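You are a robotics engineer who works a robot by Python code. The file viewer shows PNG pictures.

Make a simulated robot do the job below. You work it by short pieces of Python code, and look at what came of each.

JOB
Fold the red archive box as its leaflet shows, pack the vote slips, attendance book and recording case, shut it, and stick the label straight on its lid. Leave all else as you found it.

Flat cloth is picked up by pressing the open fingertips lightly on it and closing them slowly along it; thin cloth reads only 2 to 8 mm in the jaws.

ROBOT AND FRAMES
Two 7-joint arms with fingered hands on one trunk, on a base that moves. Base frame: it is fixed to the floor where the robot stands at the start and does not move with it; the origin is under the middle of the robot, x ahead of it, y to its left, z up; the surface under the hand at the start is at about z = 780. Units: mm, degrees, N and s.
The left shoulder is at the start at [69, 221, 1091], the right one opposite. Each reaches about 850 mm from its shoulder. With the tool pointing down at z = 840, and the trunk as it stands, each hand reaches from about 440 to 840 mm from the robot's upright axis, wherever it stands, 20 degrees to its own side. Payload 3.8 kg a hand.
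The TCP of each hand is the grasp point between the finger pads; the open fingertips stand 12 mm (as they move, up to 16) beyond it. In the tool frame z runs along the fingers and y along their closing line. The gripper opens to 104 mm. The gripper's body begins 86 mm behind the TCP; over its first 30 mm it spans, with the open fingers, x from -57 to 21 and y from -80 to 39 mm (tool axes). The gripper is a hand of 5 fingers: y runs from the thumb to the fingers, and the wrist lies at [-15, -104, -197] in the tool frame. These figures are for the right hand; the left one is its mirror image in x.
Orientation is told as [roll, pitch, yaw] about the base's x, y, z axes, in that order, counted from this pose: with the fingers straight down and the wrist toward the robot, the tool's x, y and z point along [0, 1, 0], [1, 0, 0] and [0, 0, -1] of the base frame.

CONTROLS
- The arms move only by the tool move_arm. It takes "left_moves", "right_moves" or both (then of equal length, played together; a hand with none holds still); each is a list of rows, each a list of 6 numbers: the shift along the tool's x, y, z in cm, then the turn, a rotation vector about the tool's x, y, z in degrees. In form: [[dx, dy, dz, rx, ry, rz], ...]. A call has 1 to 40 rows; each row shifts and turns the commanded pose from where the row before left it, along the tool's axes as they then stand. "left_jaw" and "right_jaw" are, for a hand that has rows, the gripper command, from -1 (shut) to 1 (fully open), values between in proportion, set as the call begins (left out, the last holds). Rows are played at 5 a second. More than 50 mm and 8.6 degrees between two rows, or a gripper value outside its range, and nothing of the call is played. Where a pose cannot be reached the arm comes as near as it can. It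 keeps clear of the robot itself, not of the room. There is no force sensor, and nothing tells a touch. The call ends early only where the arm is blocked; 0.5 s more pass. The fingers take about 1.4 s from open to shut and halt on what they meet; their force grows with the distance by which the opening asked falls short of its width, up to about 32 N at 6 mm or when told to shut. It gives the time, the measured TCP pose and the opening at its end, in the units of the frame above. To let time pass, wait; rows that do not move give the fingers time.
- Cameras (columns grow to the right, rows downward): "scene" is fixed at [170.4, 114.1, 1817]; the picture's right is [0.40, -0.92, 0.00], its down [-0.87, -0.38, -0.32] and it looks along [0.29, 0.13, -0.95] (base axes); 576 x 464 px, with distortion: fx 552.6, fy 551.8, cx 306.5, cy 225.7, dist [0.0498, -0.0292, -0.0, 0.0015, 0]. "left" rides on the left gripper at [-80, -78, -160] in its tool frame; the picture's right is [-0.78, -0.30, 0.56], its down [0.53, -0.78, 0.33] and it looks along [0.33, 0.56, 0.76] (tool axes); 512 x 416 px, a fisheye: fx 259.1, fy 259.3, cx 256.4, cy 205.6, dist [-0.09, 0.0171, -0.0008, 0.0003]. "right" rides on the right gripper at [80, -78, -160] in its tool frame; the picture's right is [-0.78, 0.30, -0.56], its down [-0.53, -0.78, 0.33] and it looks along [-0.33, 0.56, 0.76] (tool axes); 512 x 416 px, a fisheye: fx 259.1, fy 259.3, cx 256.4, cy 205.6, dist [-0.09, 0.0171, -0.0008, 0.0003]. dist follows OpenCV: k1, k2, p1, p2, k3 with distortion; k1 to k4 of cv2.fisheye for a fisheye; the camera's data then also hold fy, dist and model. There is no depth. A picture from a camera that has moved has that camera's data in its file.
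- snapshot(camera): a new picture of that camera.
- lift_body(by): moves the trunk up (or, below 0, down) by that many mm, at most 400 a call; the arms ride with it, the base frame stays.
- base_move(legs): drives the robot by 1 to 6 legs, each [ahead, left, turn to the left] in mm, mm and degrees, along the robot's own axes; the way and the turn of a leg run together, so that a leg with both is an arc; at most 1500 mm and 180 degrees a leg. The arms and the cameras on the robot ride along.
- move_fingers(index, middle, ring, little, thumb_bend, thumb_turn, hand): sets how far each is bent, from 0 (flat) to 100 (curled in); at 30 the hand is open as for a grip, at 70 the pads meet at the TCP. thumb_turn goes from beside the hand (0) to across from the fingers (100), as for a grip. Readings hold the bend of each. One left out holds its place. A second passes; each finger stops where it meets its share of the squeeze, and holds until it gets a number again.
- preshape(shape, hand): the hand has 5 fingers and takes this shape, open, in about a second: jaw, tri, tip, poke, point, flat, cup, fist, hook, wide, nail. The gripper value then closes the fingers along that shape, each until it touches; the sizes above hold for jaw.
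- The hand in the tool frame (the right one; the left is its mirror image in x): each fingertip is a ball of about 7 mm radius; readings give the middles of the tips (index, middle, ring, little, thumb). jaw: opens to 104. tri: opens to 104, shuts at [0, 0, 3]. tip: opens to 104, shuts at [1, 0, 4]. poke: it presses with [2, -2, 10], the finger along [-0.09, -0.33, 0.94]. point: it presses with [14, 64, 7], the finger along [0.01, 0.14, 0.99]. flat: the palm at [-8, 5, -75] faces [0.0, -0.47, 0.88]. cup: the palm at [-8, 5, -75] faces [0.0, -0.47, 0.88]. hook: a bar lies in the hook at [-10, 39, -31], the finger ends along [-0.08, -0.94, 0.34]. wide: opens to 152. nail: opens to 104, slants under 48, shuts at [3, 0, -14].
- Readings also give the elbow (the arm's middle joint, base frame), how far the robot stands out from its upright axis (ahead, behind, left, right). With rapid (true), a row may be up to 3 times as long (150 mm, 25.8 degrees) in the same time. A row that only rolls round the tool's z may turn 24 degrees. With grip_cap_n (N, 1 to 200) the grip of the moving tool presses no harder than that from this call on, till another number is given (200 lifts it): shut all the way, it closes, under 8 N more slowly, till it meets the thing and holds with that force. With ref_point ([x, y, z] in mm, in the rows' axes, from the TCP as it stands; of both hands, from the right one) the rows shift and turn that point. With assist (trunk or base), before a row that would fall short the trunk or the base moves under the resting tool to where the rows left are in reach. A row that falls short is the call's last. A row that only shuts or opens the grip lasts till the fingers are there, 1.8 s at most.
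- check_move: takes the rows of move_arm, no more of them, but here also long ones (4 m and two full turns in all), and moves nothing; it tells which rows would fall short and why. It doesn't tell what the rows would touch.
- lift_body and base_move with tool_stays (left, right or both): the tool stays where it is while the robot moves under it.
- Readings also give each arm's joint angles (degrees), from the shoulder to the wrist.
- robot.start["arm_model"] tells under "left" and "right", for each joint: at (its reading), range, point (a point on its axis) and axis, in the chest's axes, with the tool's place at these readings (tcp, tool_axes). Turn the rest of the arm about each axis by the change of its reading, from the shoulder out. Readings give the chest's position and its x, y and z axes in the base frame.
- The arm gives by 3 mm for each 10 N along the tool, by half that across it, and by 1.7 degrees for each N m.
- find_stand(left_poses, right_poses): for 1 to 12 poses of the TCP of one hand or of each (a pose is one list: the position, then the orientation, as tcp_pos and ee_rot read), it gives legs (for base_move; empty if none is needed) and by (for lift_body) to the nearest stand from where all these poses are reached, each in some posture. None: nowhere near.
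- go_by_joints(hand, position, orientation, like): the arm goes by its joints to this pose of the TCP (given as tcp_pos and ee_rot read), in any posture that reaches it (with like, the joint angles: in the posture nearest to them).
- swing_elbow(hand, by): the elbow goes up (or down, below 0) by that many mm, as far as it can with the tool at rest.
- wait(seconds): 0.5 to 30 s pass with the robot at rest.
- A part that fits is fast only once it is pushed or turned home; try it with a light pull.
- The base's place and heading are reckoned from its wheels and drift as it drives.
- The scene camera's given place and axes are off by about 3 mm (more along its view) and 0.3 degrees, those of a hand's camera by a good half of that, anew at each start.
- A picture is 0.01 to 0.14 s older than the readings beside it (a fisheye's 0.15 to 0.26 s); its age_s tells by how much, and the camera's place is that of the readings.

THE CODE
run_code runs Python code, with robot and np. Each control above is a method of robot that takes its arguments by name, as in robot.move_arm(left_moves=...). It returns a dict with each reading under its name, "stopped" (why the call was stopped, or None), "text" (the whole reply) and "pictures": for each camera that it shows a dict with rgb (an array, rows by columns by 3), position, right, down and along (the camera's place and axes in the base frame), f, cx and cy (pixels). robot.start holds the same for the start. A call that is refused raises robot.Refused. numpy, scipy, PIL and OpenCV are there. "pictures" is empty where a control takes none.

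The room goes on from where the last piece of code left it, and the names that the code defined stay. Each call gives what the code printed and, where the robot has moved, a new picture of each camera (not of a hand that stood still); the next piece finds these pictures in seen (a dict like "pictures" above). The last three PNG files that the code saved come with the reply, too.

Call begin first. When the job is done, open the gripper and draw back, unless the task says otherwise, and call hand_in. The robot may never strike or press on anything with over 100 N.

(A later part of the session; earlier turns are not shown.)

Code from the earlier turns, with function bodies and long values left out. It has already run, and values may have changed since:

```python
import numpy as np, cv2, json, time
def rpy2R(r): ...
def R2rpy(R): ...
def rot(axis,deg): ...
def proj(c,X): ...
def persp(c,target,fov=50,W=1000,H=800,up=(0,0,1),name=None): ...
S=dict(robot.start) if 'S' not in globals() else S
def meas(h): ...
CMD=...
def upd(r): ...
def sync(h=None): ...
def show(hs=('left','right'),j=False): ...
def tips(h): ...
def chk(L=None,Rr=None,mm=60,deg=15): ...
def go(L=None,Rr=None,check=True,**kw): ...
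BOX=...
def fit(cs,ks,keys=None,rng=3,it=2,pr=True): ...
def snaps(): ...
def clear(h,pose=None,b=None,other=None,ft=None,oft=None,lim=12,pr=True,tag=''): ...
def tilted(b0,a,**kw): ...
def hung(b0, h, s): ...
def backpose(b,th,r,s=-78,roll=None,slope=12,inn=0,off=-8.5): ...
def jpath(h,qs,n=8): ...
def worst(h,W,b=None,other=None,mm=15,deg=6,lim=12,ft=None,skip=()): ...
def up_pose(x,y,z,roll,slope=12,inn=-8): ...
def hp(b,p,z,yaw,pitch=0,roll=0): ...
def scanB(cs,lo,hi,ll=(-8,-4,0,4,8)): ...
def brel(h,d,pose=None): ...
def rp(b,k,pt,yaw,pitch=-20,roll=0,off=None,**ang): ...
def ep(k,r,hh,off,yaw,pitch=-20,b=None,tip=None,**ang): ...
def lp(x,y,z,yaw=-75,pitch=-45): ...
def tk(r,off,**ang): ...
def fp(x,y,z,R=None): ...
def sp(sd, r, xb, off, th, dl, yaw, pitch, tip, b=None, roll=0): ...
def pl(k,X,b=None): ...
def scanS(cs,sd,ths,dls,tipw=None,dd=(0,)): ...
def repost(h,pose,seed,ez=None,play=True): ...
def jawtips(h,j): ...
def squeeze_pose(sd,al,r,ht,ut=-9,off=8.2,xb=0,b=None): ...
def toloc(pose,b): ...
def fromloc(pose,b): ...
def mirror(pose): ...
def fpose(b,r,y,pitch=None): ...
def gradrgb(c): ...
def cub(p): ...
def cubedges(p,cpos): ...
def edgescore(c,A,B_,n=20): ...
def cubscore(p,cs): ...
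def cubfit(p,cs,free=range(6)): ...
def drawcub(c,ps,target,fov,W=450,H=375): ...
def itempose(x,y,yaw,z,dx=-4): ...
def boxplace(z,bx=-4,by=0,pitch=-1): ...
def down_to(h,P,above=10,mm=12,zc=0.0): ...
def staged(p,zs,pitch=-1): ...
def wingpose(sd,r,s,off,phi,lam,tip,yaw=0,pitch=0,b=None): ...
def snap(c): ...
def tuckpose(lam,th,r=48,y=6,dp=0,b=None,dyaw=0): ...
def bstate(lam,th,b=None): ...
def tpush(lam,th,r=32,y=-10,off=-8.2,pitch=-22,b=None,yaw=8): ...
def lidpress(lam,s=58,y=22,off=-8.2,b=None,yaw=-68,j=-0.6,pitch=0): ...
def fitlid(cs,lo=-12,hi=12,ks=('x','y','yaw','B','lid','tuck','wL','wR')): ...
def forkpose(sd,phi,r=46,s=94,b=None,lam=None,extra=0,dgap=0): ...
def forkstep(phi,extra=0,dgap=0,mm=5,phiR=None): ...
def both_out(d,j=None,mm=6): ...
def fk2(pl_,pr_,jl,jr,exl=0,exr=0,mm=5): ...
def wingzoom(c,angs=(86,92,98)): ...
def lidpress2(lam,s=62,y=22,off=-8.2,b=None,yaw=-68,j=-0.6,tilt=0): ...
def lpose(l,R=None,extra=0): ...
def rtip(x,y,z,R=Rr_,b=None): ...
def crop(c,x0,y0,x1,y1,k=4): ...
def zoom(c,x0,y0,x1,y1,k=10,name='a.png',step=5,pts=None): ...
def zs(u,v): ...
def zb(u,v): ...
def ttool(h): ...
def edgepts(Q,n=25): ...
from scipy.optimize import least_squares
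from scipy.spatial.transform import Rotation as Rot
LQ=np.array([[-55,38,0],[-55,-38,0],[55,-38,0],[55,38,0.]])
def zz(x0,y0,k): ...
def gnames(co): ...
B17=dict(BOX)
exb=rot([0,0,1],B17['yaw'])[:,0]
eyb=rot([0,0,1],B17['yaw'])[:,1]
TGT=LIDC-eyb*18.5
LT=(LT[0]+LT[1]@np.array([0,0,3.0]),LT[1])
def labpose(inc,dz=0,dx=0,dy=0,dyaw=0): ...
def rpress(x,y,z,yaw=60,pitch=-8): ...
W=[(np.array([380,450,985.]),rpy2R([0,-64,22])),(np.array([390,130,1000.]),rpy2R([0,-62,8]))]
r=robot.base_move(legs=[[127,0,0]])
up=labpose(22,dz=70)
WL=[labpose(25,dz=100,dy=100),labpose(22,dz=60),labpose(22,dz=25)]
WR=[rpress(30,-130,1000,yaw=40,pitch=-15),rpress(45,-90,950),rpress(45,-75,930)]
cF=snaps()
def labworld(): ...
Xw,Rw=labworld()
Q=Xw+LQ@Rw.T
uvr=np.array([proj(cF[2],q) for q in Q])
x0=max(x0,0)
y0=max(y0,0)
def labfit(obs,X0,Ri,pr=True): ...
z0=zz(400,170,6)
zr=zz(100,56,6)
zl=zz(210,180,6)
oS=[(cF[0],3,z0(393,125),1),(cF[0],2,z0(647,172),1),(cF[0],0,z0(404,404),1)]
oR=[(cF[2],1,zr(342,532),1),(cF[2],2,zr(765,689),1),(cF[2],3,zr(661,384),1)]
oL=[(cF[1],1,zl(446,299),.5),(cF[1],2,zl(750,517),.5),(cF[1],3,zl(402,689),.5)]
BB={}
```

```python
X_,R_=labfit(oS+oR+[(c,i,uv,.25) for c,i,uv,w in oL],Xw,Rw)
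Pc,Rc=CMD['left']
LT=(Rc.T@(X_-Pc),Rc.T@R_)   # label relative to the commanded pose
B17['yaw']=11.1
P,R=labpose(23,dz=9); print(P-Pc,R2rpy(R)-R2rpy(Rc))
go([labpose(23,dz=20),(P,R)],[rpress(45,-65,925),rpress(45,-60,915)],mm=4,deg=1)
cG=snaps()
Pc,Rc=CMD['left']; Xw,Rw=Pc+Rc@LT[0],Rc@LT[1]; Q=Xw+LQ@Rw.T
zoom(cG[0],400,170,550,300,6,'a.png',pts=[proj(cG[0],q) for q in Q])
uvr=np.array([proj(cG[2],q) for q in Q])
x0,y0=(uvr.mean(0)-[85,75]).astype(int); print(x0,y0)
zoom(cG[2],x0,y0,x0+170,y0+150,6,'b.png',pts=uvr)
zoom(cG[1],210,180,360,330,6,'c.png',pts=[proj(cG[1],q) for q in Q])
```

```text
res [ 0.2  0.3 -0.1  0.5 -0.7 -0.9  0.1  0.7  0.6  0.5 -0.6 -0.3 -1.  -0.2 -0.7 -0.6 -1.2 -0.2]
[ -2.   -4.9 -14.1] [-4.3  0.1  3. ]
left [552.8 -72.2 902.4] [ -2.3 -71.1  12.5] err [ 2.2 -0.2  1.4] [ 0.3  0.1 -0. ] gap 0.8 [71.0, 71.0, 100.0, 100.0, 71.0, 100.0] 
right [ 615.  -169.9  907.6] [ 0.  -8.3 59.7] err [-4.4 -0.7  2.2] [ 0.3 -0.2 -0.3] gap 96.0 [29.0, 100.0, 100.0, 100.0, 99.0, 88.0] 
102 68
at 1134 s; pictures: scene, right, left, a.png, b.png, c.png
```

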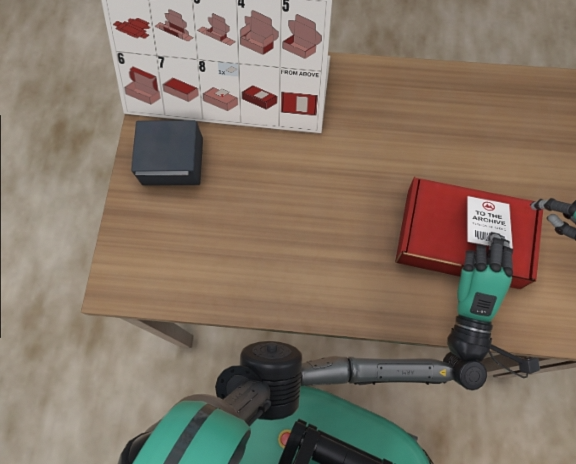

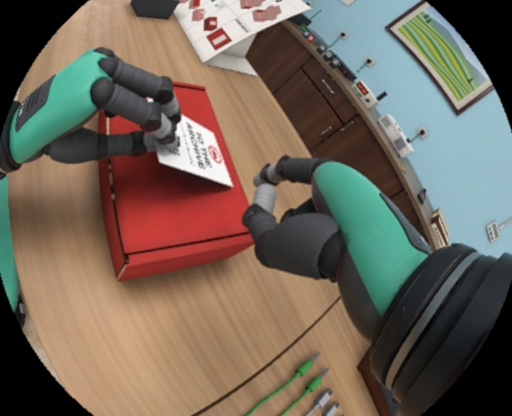

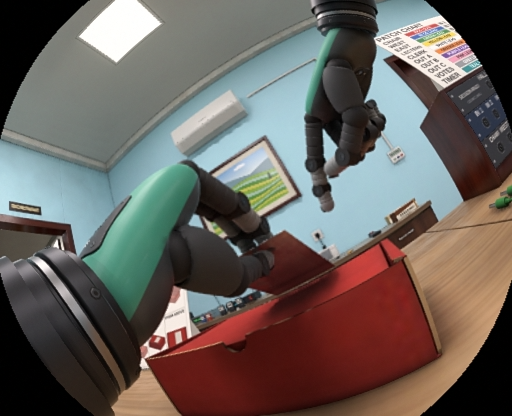

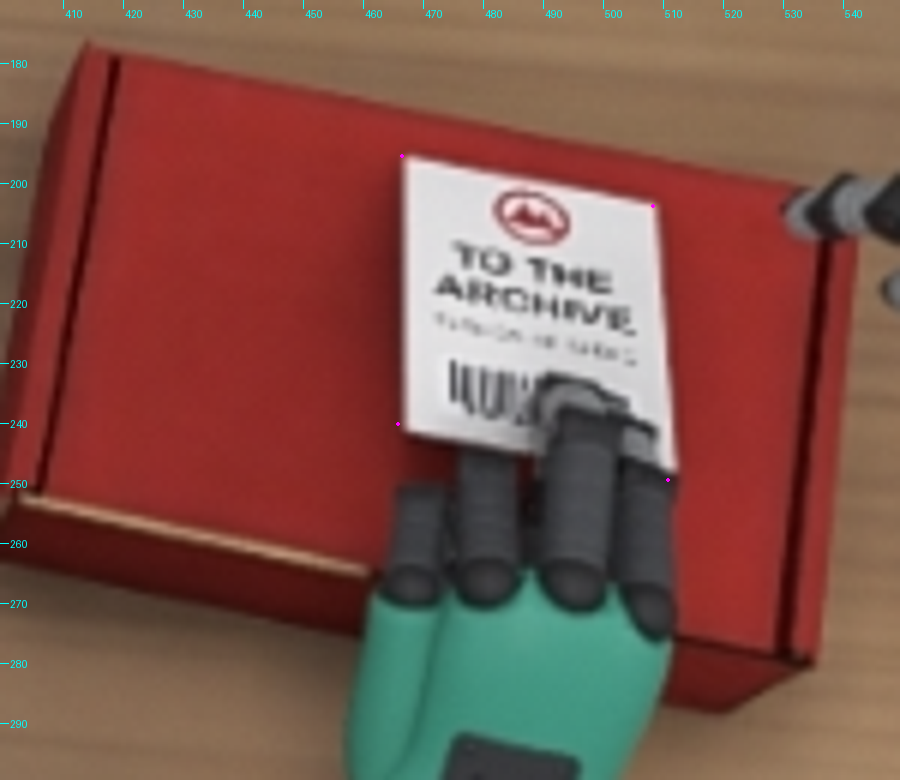

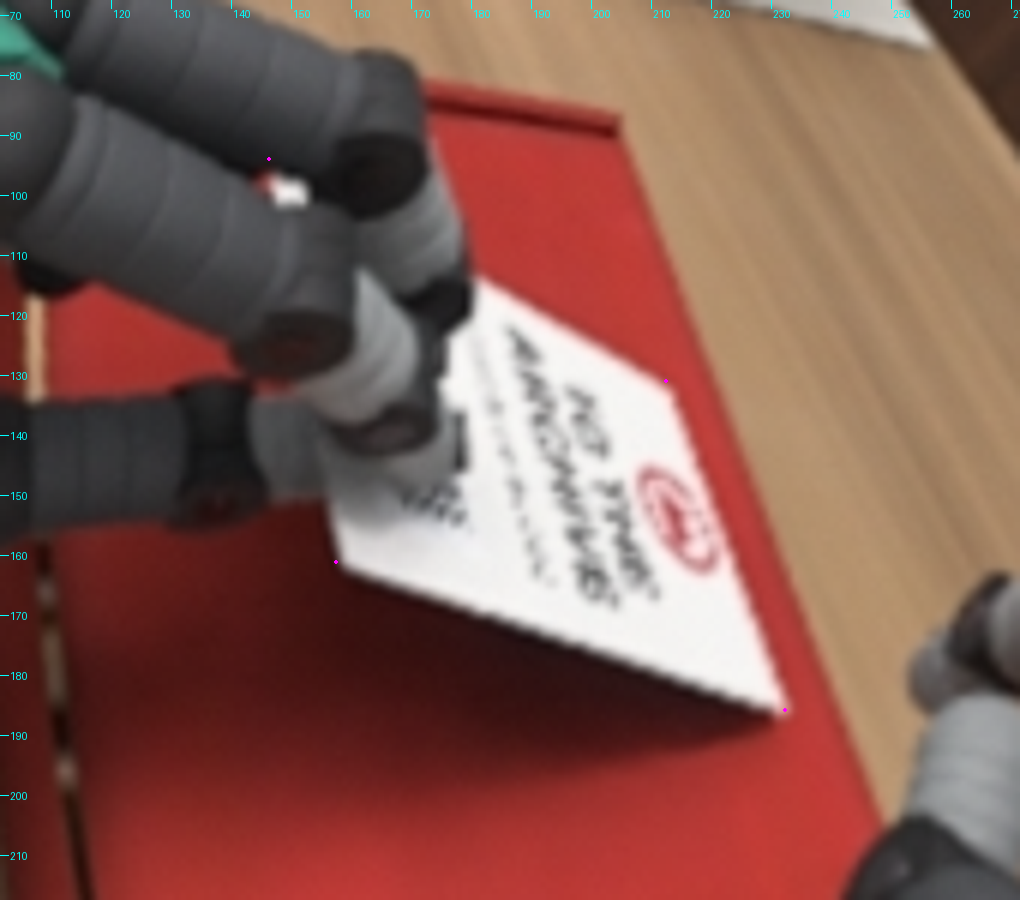

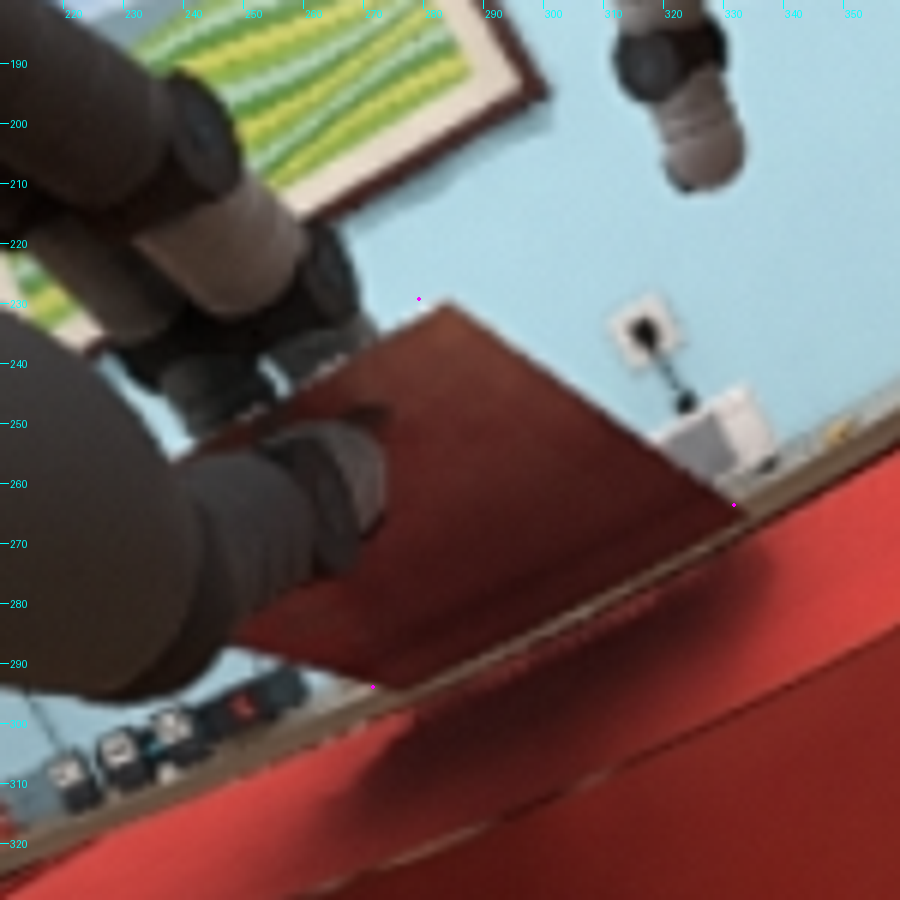

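```python
P1,R1=labpose(23,dz=-1,dy=0.5)
P2=P1+[0,0,-9]-exb*3.0; R2=rot(eyb,3)@R1
print(R2rpy(R1),R2rpy(R2),P2); clear('left',(P2,R2),b=B17,lim=25)
go([(P1,R1)],None,mm=2,deg=1)
go([(P2,R2)],None,mm=2,deg=1)
cH=snaps()
print(S['left_finger_gap'],S['left_fingertips'])
Qt=np.array([TGT+exb*q[0]+eyb*q[1] for q in LQ])
zoom(cH[0],400,170,550,300,6,'a.png',pts=[proj(cH[0],q) for q in edgepts(Qt)])
zoom(cH[2],102,68,272,218,6,'b.png',pts=[proj(cH[2],q) for q in edgepts(Qt)])
zoom(cH[1],180,180,360,350,5,'c.png')
```

```text
[ -3.2 -71.1  13.4] [ -2.9 -68.1  13.1] [547.5 -72.  882. ]
 l F:thumb 6,thumbtip 17 | lid:thumb 3,thumbtip 6,indextip 24 | tuck:thumb 4,thumbtip 15 | table:wrist 21
left [552.  -71.9 889.4] [ -2.3 -71.1  12.6] err [ 1.5 -0.4 -1.6] [0.3 0.1 0.1] gap 0.8 [71.0, 71.0, 100.0, 100.0, 71.0, 100.0] 
left [547.7 -72.  881.6] [ -3.2 -68.2  13.4] err [ 0.2  0.  -0.4] [-0.1 -0.1  0. ] gap 0.8 [71.0, 71.0, 100.0, 100.0, 71.0, 100.0] 
0.8 [[-8.0, 4.5, 2.9], [9.4, 5.8, 3.4], [25.7, -4.1, -65.9], [37.2, -5.1, -70.5], [-0.7, -6.0, 1.2]]
at 1137 s; pictures: scene, left, a.png, b.png, c.png
```

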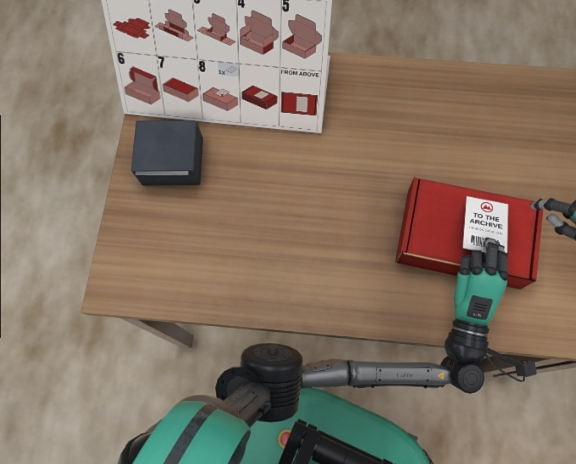

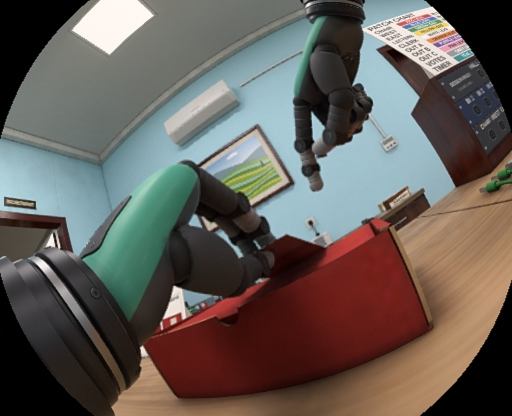

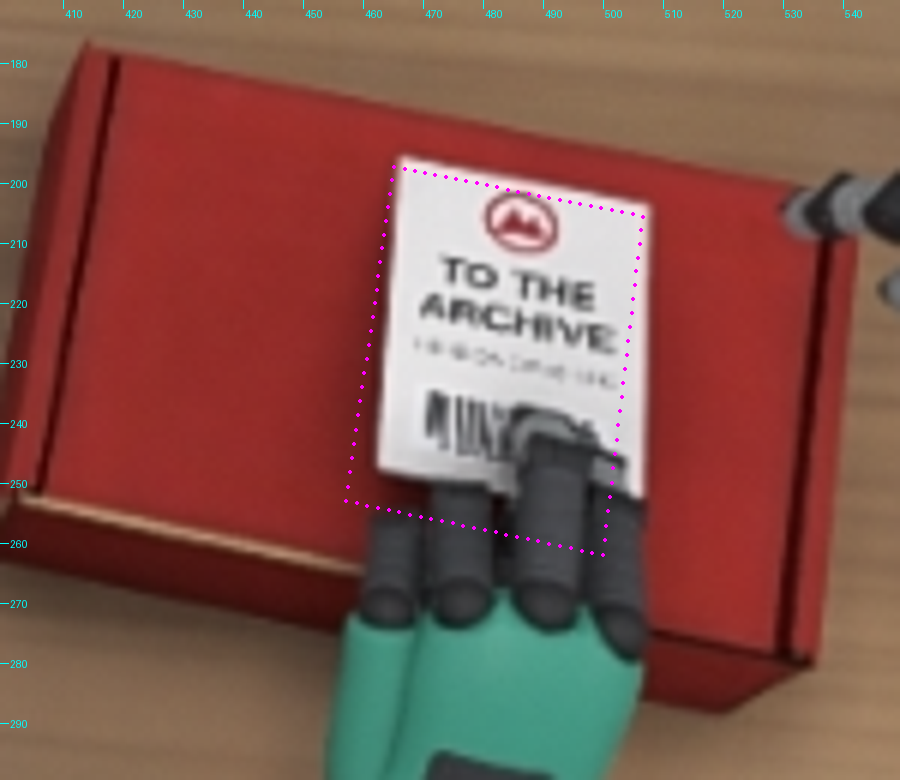

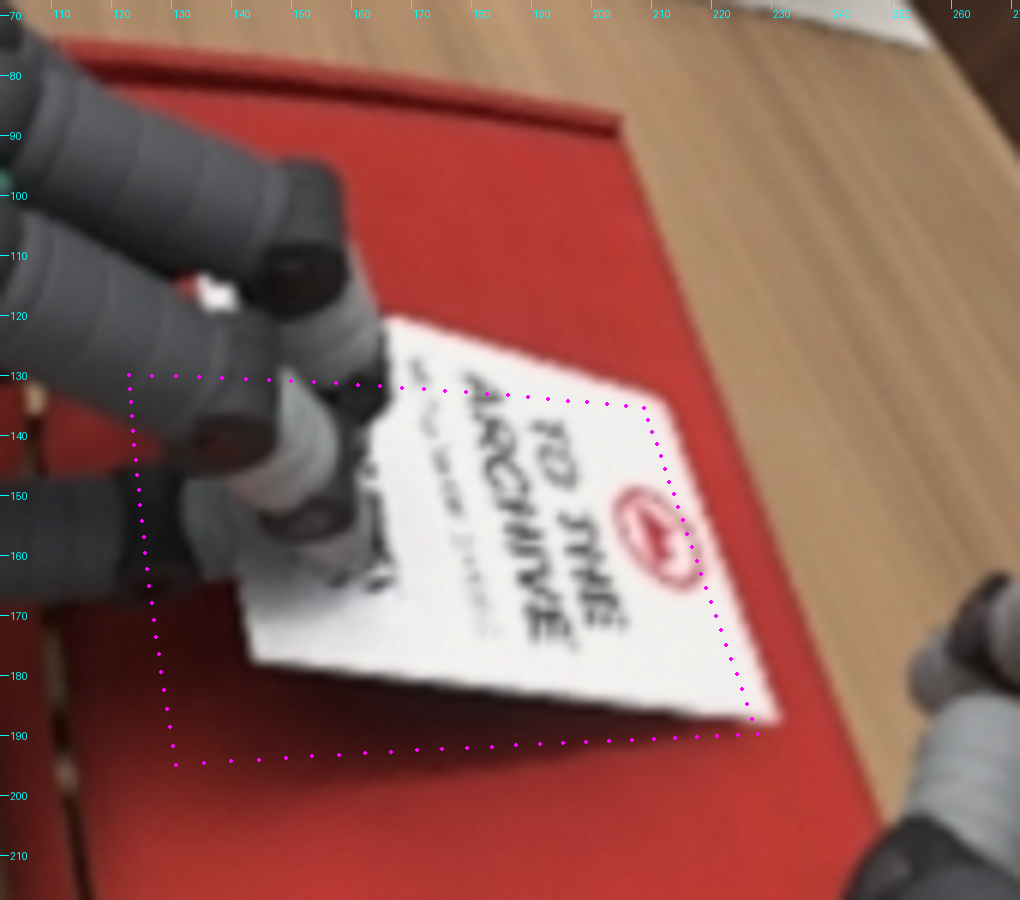

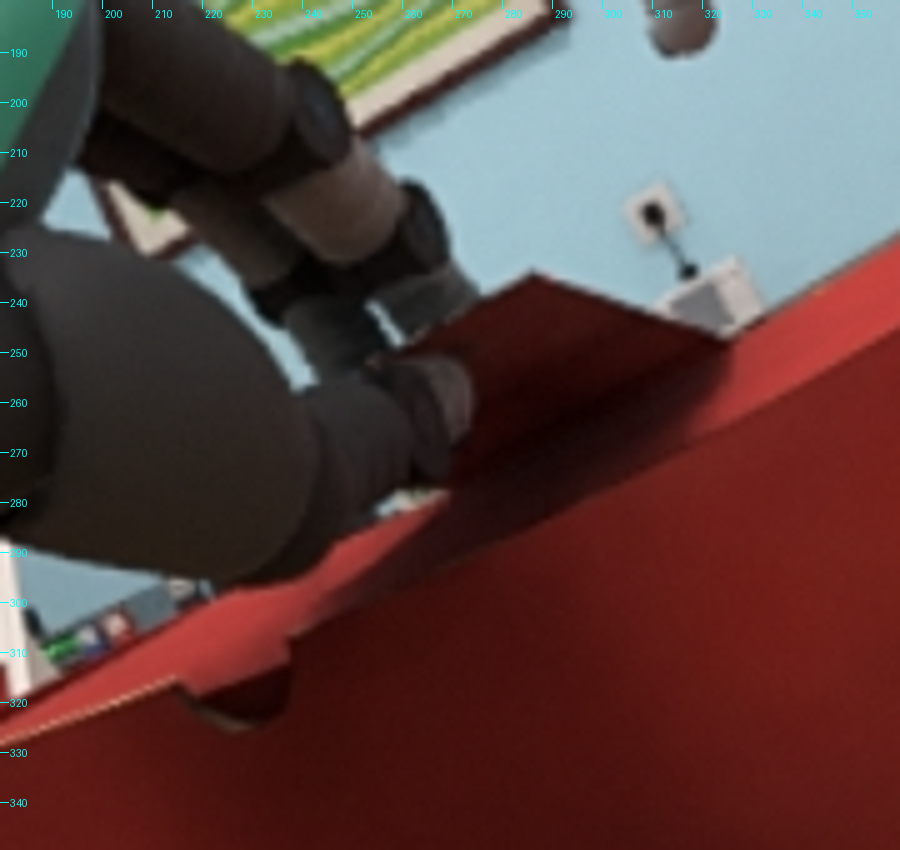

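```python
P3=P2-exb*4.0
go([(P3,R2)],None,mm=1.5,deg=1)
cI=snaps()
zoom(cI[0],400,170,550,300,6,'a.png',pts=[proj(cI[0],q) for q in edgepts(Qt)])
go(None,[rpress(48,-20,900),rpress(48,0,880)],mm=6,deg=2)
print('tip',[round(float(v),1) for v in ((tips('right')[0]-TGT)@exb,(tips('right')[0]-TGT)@eyb,tips('right')[0][2])])
cJ=snaps()
persp(cJ[2],TGT+exb*20,45,name='b.png'); persp(cJ[1],TGT+exb*20,45,name='c.png')
```

```text
left [544.  -71.4 882. ] [ -2.9 -68.3  13.2] err [ 0.4  1.4 -0. ] [ 0.  -0.2  0.1] gap 0.8 [71.0, 71.0, 100.0, 100.0, 71.0, 100.0] 
right [ 607.2 -108.8  873.2] [ 0.  -8.3 59.7] err [-3.7  0.9  2.8] [ 0.3 -0.2 -0.3] gap 96.0 [29.0, 100.0, 100.0, 100.0, 99.0, 88.0] 
tip [43.8, -0.5, 882.5]
at 1141 s; pictures: scene, right, left, a.png, b.png, c.png
```

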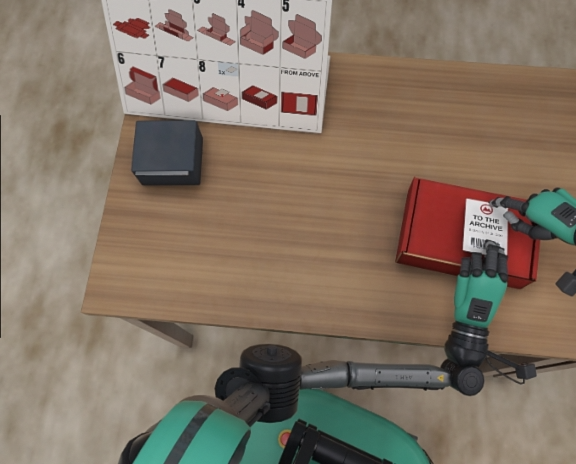

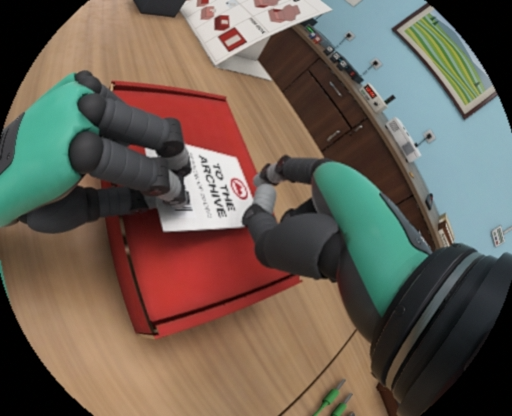

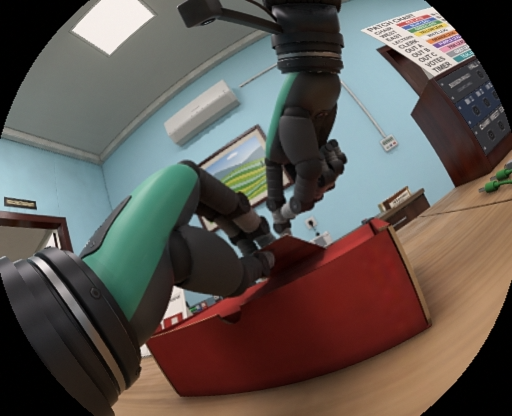

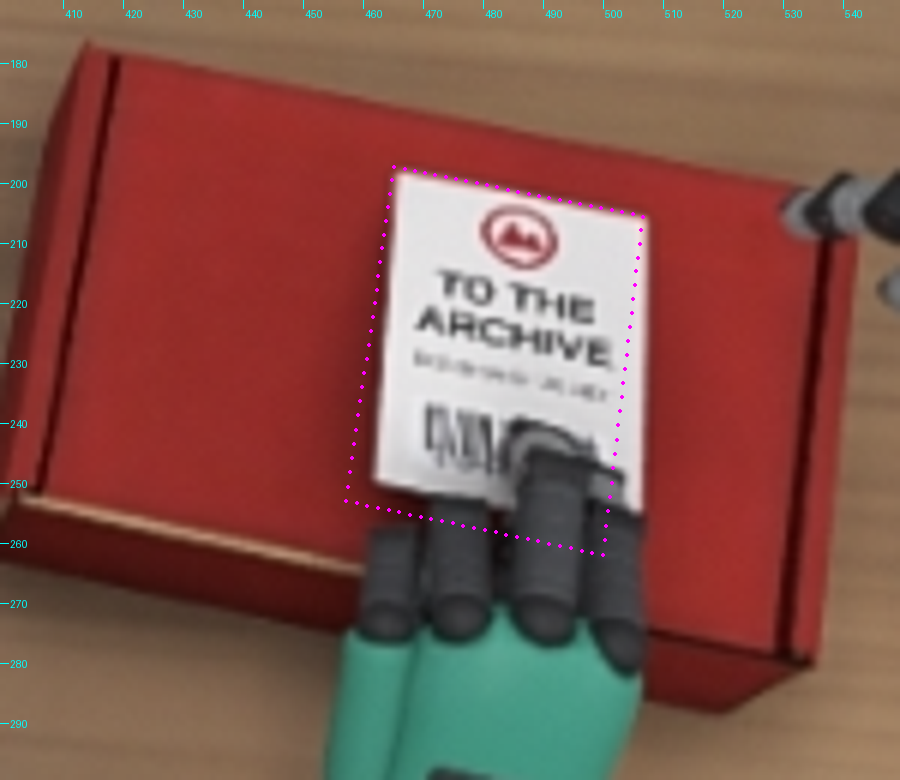

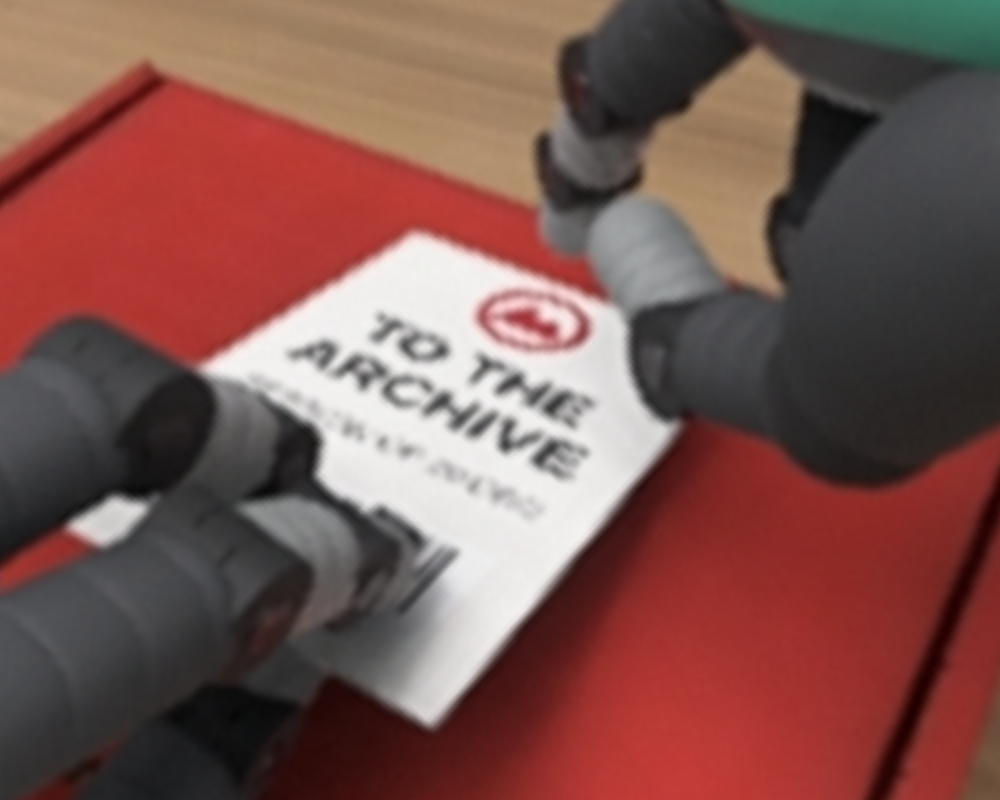

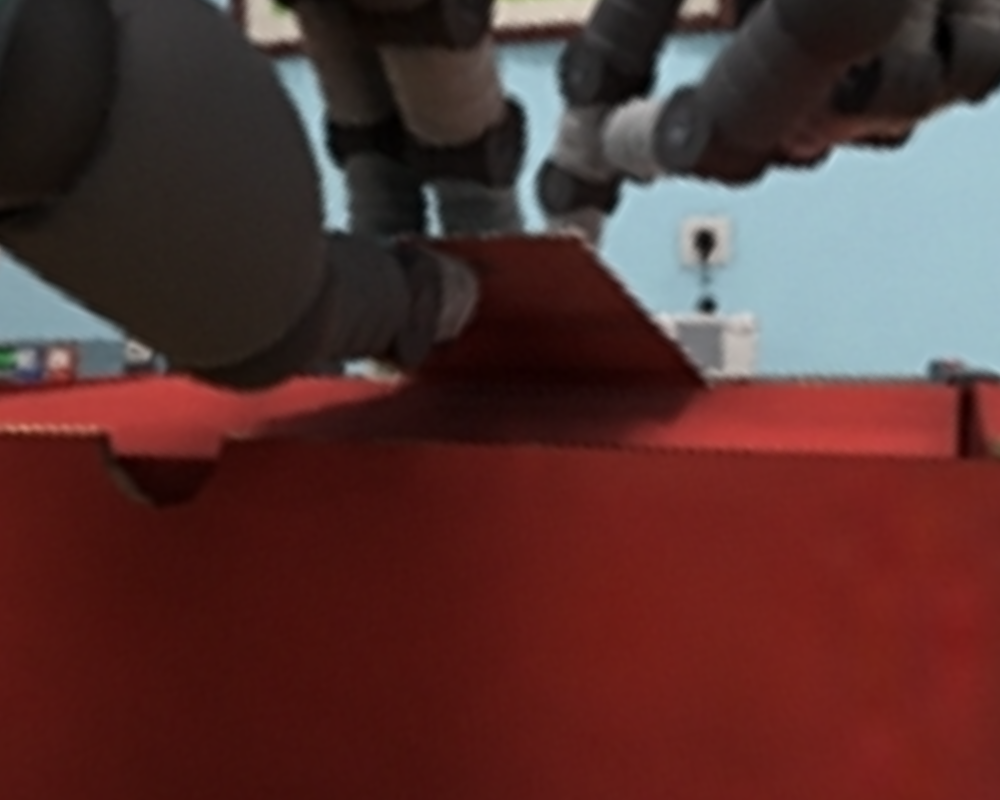

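```python
for z in [868,864,861,859]:
    go(None,[rpress(48,0,z)],mm=2,deg=2,tol=12)
    t=tips('right')[0]; print(z,'tip',[round(float(v),1) for v in ((t-TGT)@exb,(t-TGT)@eyb,t[2])],S['right_bend'],S['left_fingertips'][0],S['left_fingertips'][4],S['left_finger_gap'])
cJ=snaps()
zoom(cJ[0],400,170,550,300,6,'a.png',pts=[proj(cJ[0],q) for q in edgepts(Qt)])
persp(cJ[2],TGT+exb*20,45,name='b.png'); persp(cJ[1],TGT+exb*20,45,name='c.png')
```

```text
right [ 607.  -110.4  861.6] [-0.1 -8.3 59.7] err [-3.9 -0.7  3.2] [ 0.2 -0.2 -0.3] gap 96.0 [29.0, 100.0, 100.0, 100.0, 99.0, 88.0] 
868 tip [43.3, -2.1, 870.8] [29.0, 100.0, 100.0, 100.0, 99.0, 88.0] [-8.0, 4.5, 2.9] [-0.7, -6.0, 1.2] 0.8
right [ 607.4 -111.4  857.7] [-0.1 -8.2 59.6] err [-3.5 -1.7  3.3] [ 0.1 -0.2 -0.4] gap 96.0 [29.0, 100.0, 100.0, 100.0, 99.0, 88.0] 
864 tip [44.0, -1.9, 866.9] [29.0, 100.0, 100.0, 100.0, 99.0, 88.0] [-8.7, 5.6, 4.2] [-0.5, -5.6, 3.0] 0.0
right [ 608.7 -111.6  856.1] [ 0.  -8.6 59.7] err [-2.2 -1.9  4.7] [ 0.5 -0.3 -0.3] gap 96.0 [29.0, 100.0, 100.0, 100.0, 99.0, 88.0] 
861 tip [44.9, -3.3, 866.1] [29.0, 100.0, 100.0, 100.0, 99.0, 88.0] [-8.7, 5.6, 4.2] [-0.5, -5.6, 3.0] 0.0
right [ 608.9 -111.8  855.7] [ 0.1 -8.7 59.8] err [-2.  -2.1  6.3] [ 0.7 -0.3 -0.2] gap 0.0 [28.0, 100.0, 100.0, 100.0, 99.0, 88.0] 
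859 tip [44.5, -2.4, 865.4] [28.0, 100.0, 100.0, 100.0, 99.0, 88.0] [-8.7, 5.6, 4.2] [-0.5, -5.6, 3.0] 0.0
at 1144 s; pictures: scene, right, a.png, b.png, c.png
```

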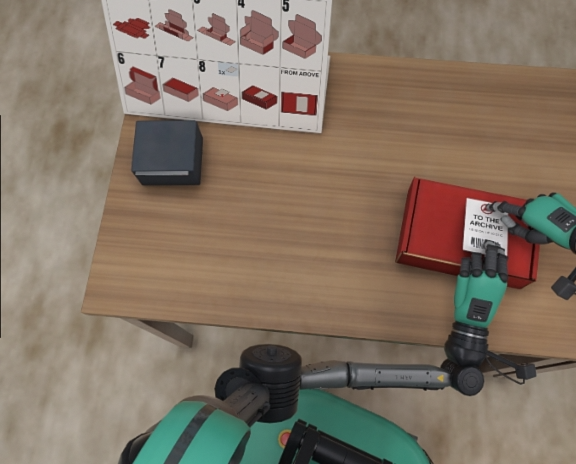

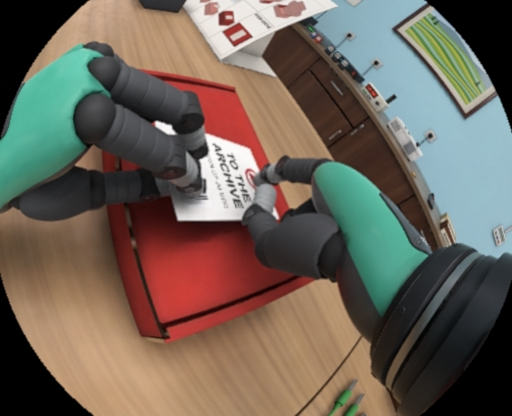

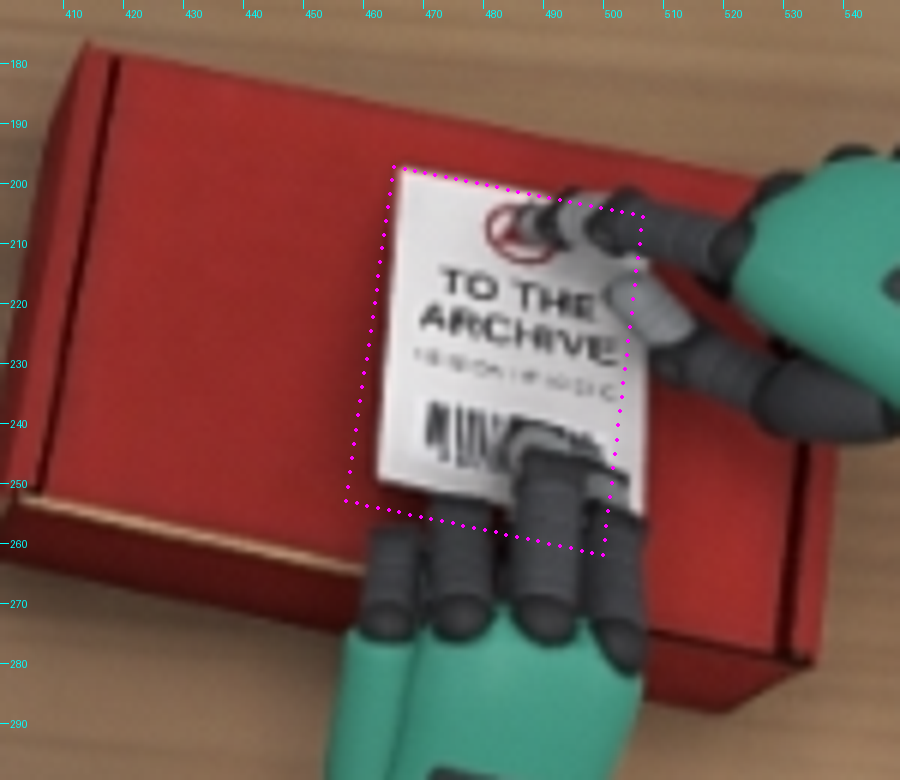

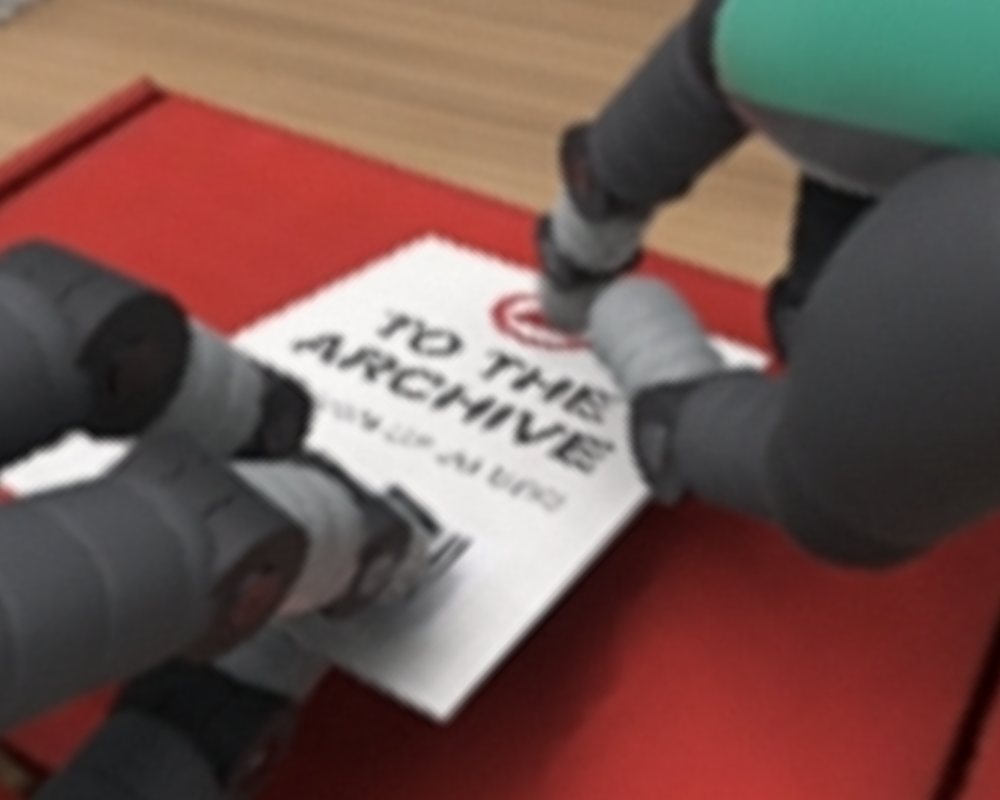

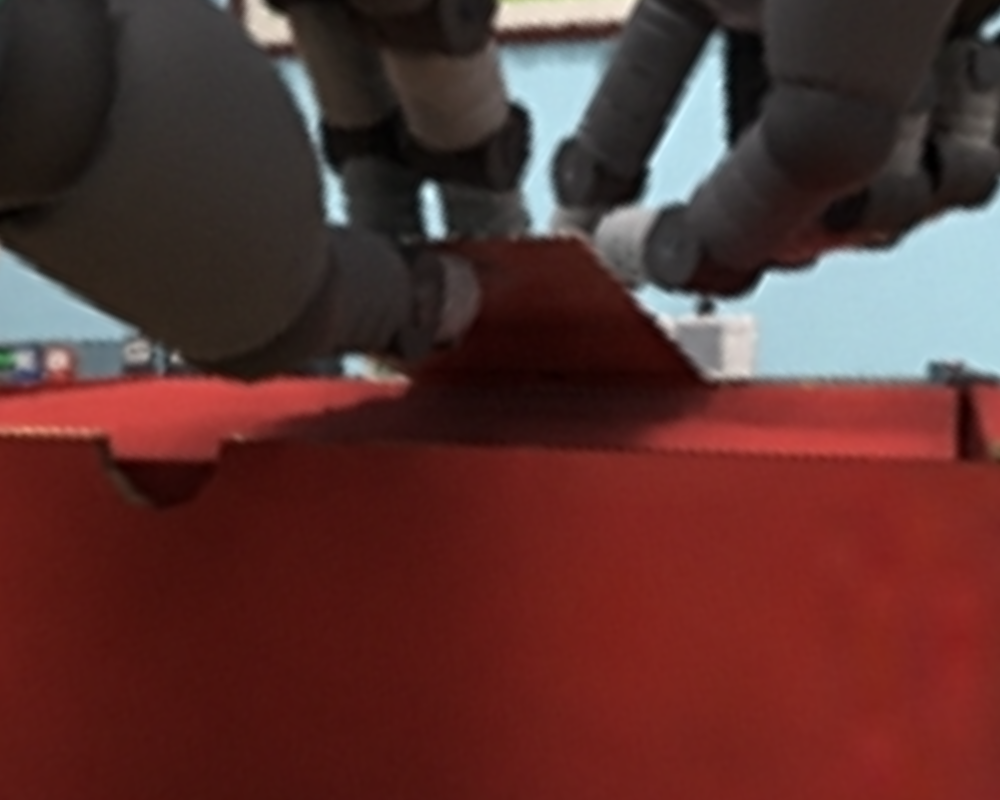

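```python
upd(robot.move_fingers(index=55,middle=55,thumb_bend=69,hand='left'))
print(S['left_bend'],S['left_fingertips'])
cK=snaps()
zoom(cK[0],400,170,550,300,6,'a.png',pts=[proj(cK[0],q) for q in edgepts(Qt)])
go([(P3-exb*16,R2),(P3-exb*34,R2)],None,mm=2,deg=1)
print(S['left_bend'],S['left_fingertips'])
cK=snaps()
zoom(cK[0],400,170,550,300,6,'b.png',pts=[proj(cK[0],q) for q in edgepts(Qt)])
persp(cK[2],TGT,50,name='c.png')
show()
```

```text
[66.0, 65.0, 100.0, 100.0, 70.0, 100.0] [[-9.1, 11.7, 4.5], [7.8, 15.3, 3.2], [25.7, -4.1, -65.9], [37.2, -5.1, -70.5], [-1.0, -4.7, 2.7]]
left [511.6 -80.9 884.1] [ -3.1 -68.3  13.3] err [ 1.4 -1.6  2.1] [-0.  -0.2 -0. ] gap 21.2 [55.0, 55.0, 100.0, 100.0, 69.0, 100.0] 
[55.0, 55.0, 100.0, 100.0, 69.0, 100.0] [[-6.5, 27.3, 4.4], [11.3, 26.5, 4.1], [25.7, -4.1, -65.9], [37.2, -5.1, -70.5], [0.5, -8.6, 2.6]]
left [511.6 -80.9 884.1] [ -3.1 -68.3  13.3] err [ 1.4 -1.6  2.1] [-0.  -0.2 -0. ] gap 21.2 [55.0, 55.0, 100.0, 100.0, 69.0, 100.0] 
right [ 607.8 -111.6  851.8] [ 0.  -8.5 59.7] err [-3.1 -1.9  2.4] [ 0.4 -0.3 -0.3] gap 0.0 [29.0, 100.0, 100.0, 100.0, 99.0, 88.0]
at 1149 s; pictures: scene, left, a.png, b.png, c.png
```

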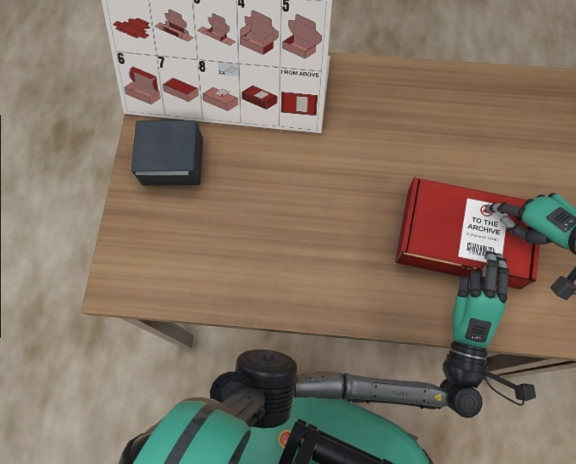

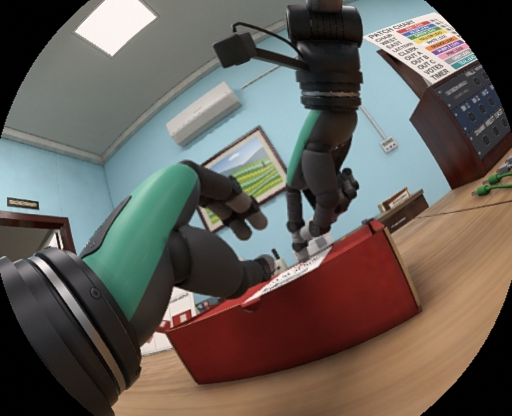

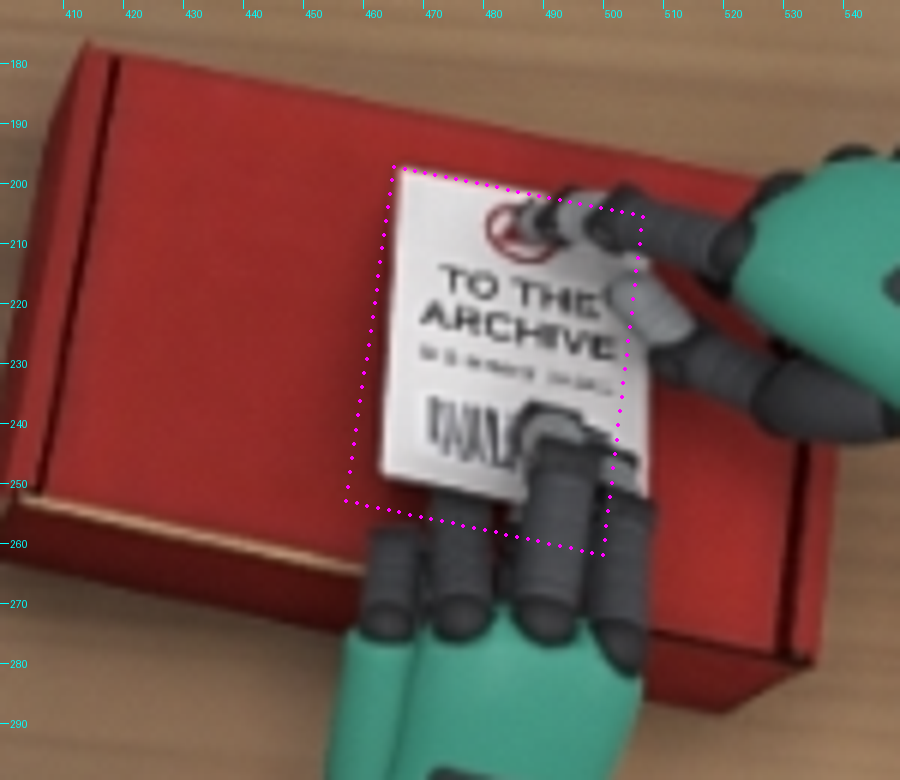

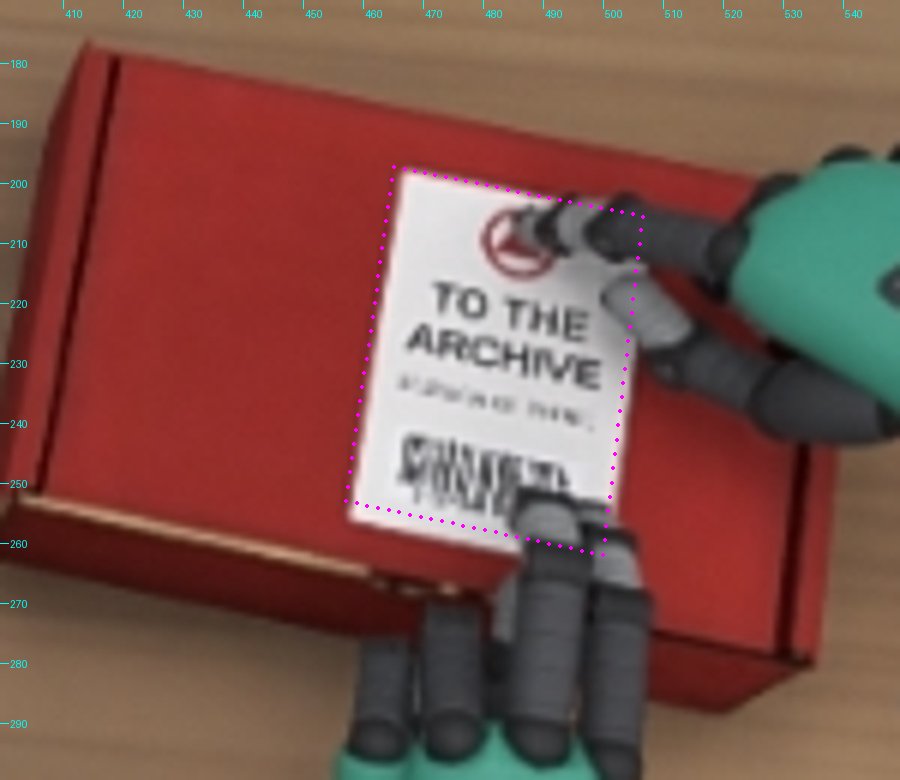

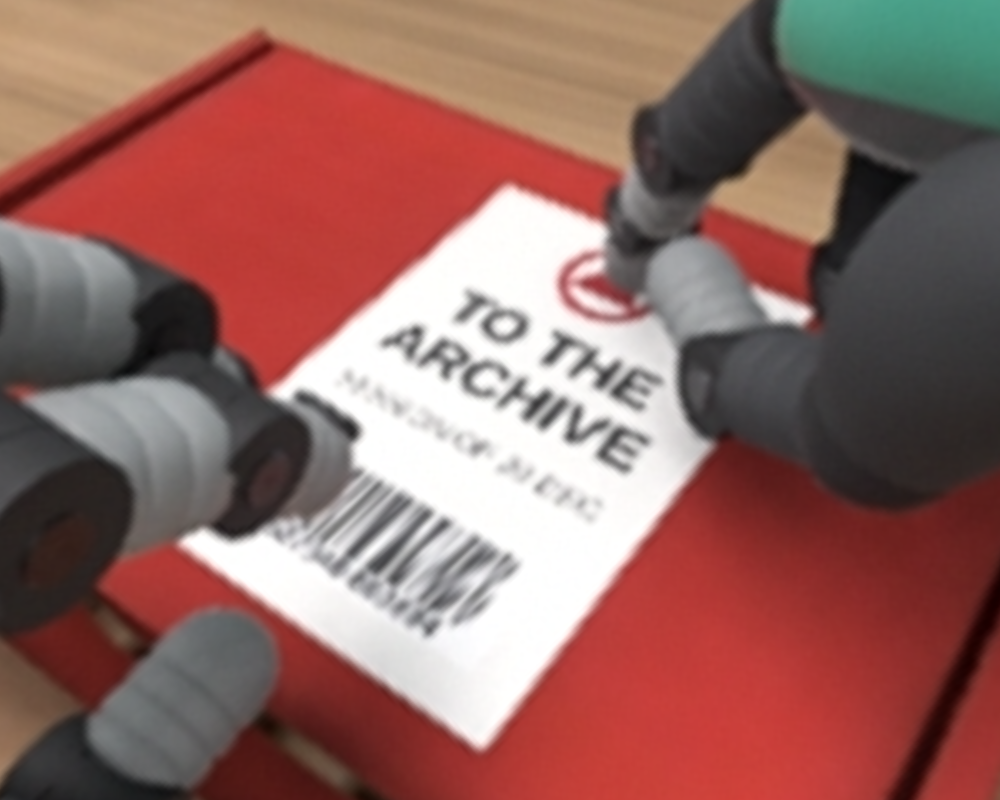

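```python
go(None,[rpress(48,0,855)],mm=2,deg=2,tol=14)
Pl,Rl=CMD['left']
W=[(Pl-exb*25+[0,0,25],Rl),(np.array([470,20,970.]),rpy2R([0,-60,5])),(np.array([500,190,980.]),rpy2R([0,-25,-45]))]
go(W,None,mm=18,deg=5,tol=14)
def press(x,y,zc,wait=0.6):
    P_,R_=CMD['right']
    go(None,[(np.array([P_[0],P_[1],rpress(0,0,872)[0][2]]),R_),rpress(x+3,y+2,872)],mm=8,deg=2,tol=14)
    go(None,[rpress(x+3,y+2,862),rpress(x+3,y+2,zc)],mm=2.5,deg=2,tol=14)
    upd(robot.wait(seconds=wait))
    t=tips('right')[0]; print('  pressed',x,y,'tip',[round(float(v),1) for v in ((t-TGT)@exb,(t-TGT)@eyb,t[2])],S['right_bend'][0],'dz',round(float(meas('right')[0][2]-CMD['right'][0][2]),1))
press(0,0,853)
cL=snaps()
zoom(cL[0],400,170,550,300,6,'a.png',pts=[proj(cL[0],q) for q in edgepts(Qt)])
persp(cL[1],TGT,45,name='b.png')
```

```text
right [ 608.2 -110.8  850. ] [-0.1 -8.5 59.5] err [-2.7 -1.1  4.6] [ 0.4 -0.3 -0.5] gap 0.0 [28.0, 100.0, 100.0, 100.0, 99.0, 88.0] 
left [499.6 188.7 981.2] [  0.1 -25.1 -44.9] err [-0.4 -1.3  1.2] [-0.  -0.1  0.1] gap 21.2 [55.0, 55.0, 100.0, 100.0, 69.0, 100.0] 
right [ 563.5 -117.9  864.6] [-0.2 -8.3 59.6] err [-2.8 -1.6  2.2] [ 0.2 -0.3 -0.4] gap 0.0 [29.0, 100.0, 100.0, 100.0, 99.0, 88.0] 
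right [ 563.4 -116.4  847.5] [ 0.  -8.8 59.7] err [-2.9 -0.1  4.1] [ 0.7 -0.4 -0.3] gap 0.0 [28.0, 100.0, 100.0, 100.0, 99.0, 88.0] 
  pressed 0 0 tip [-0.6, 1.3, 857.9] 28.0 dz 4.1
at 1160 s; pictures: scene, right, left, a.png, b.png
```

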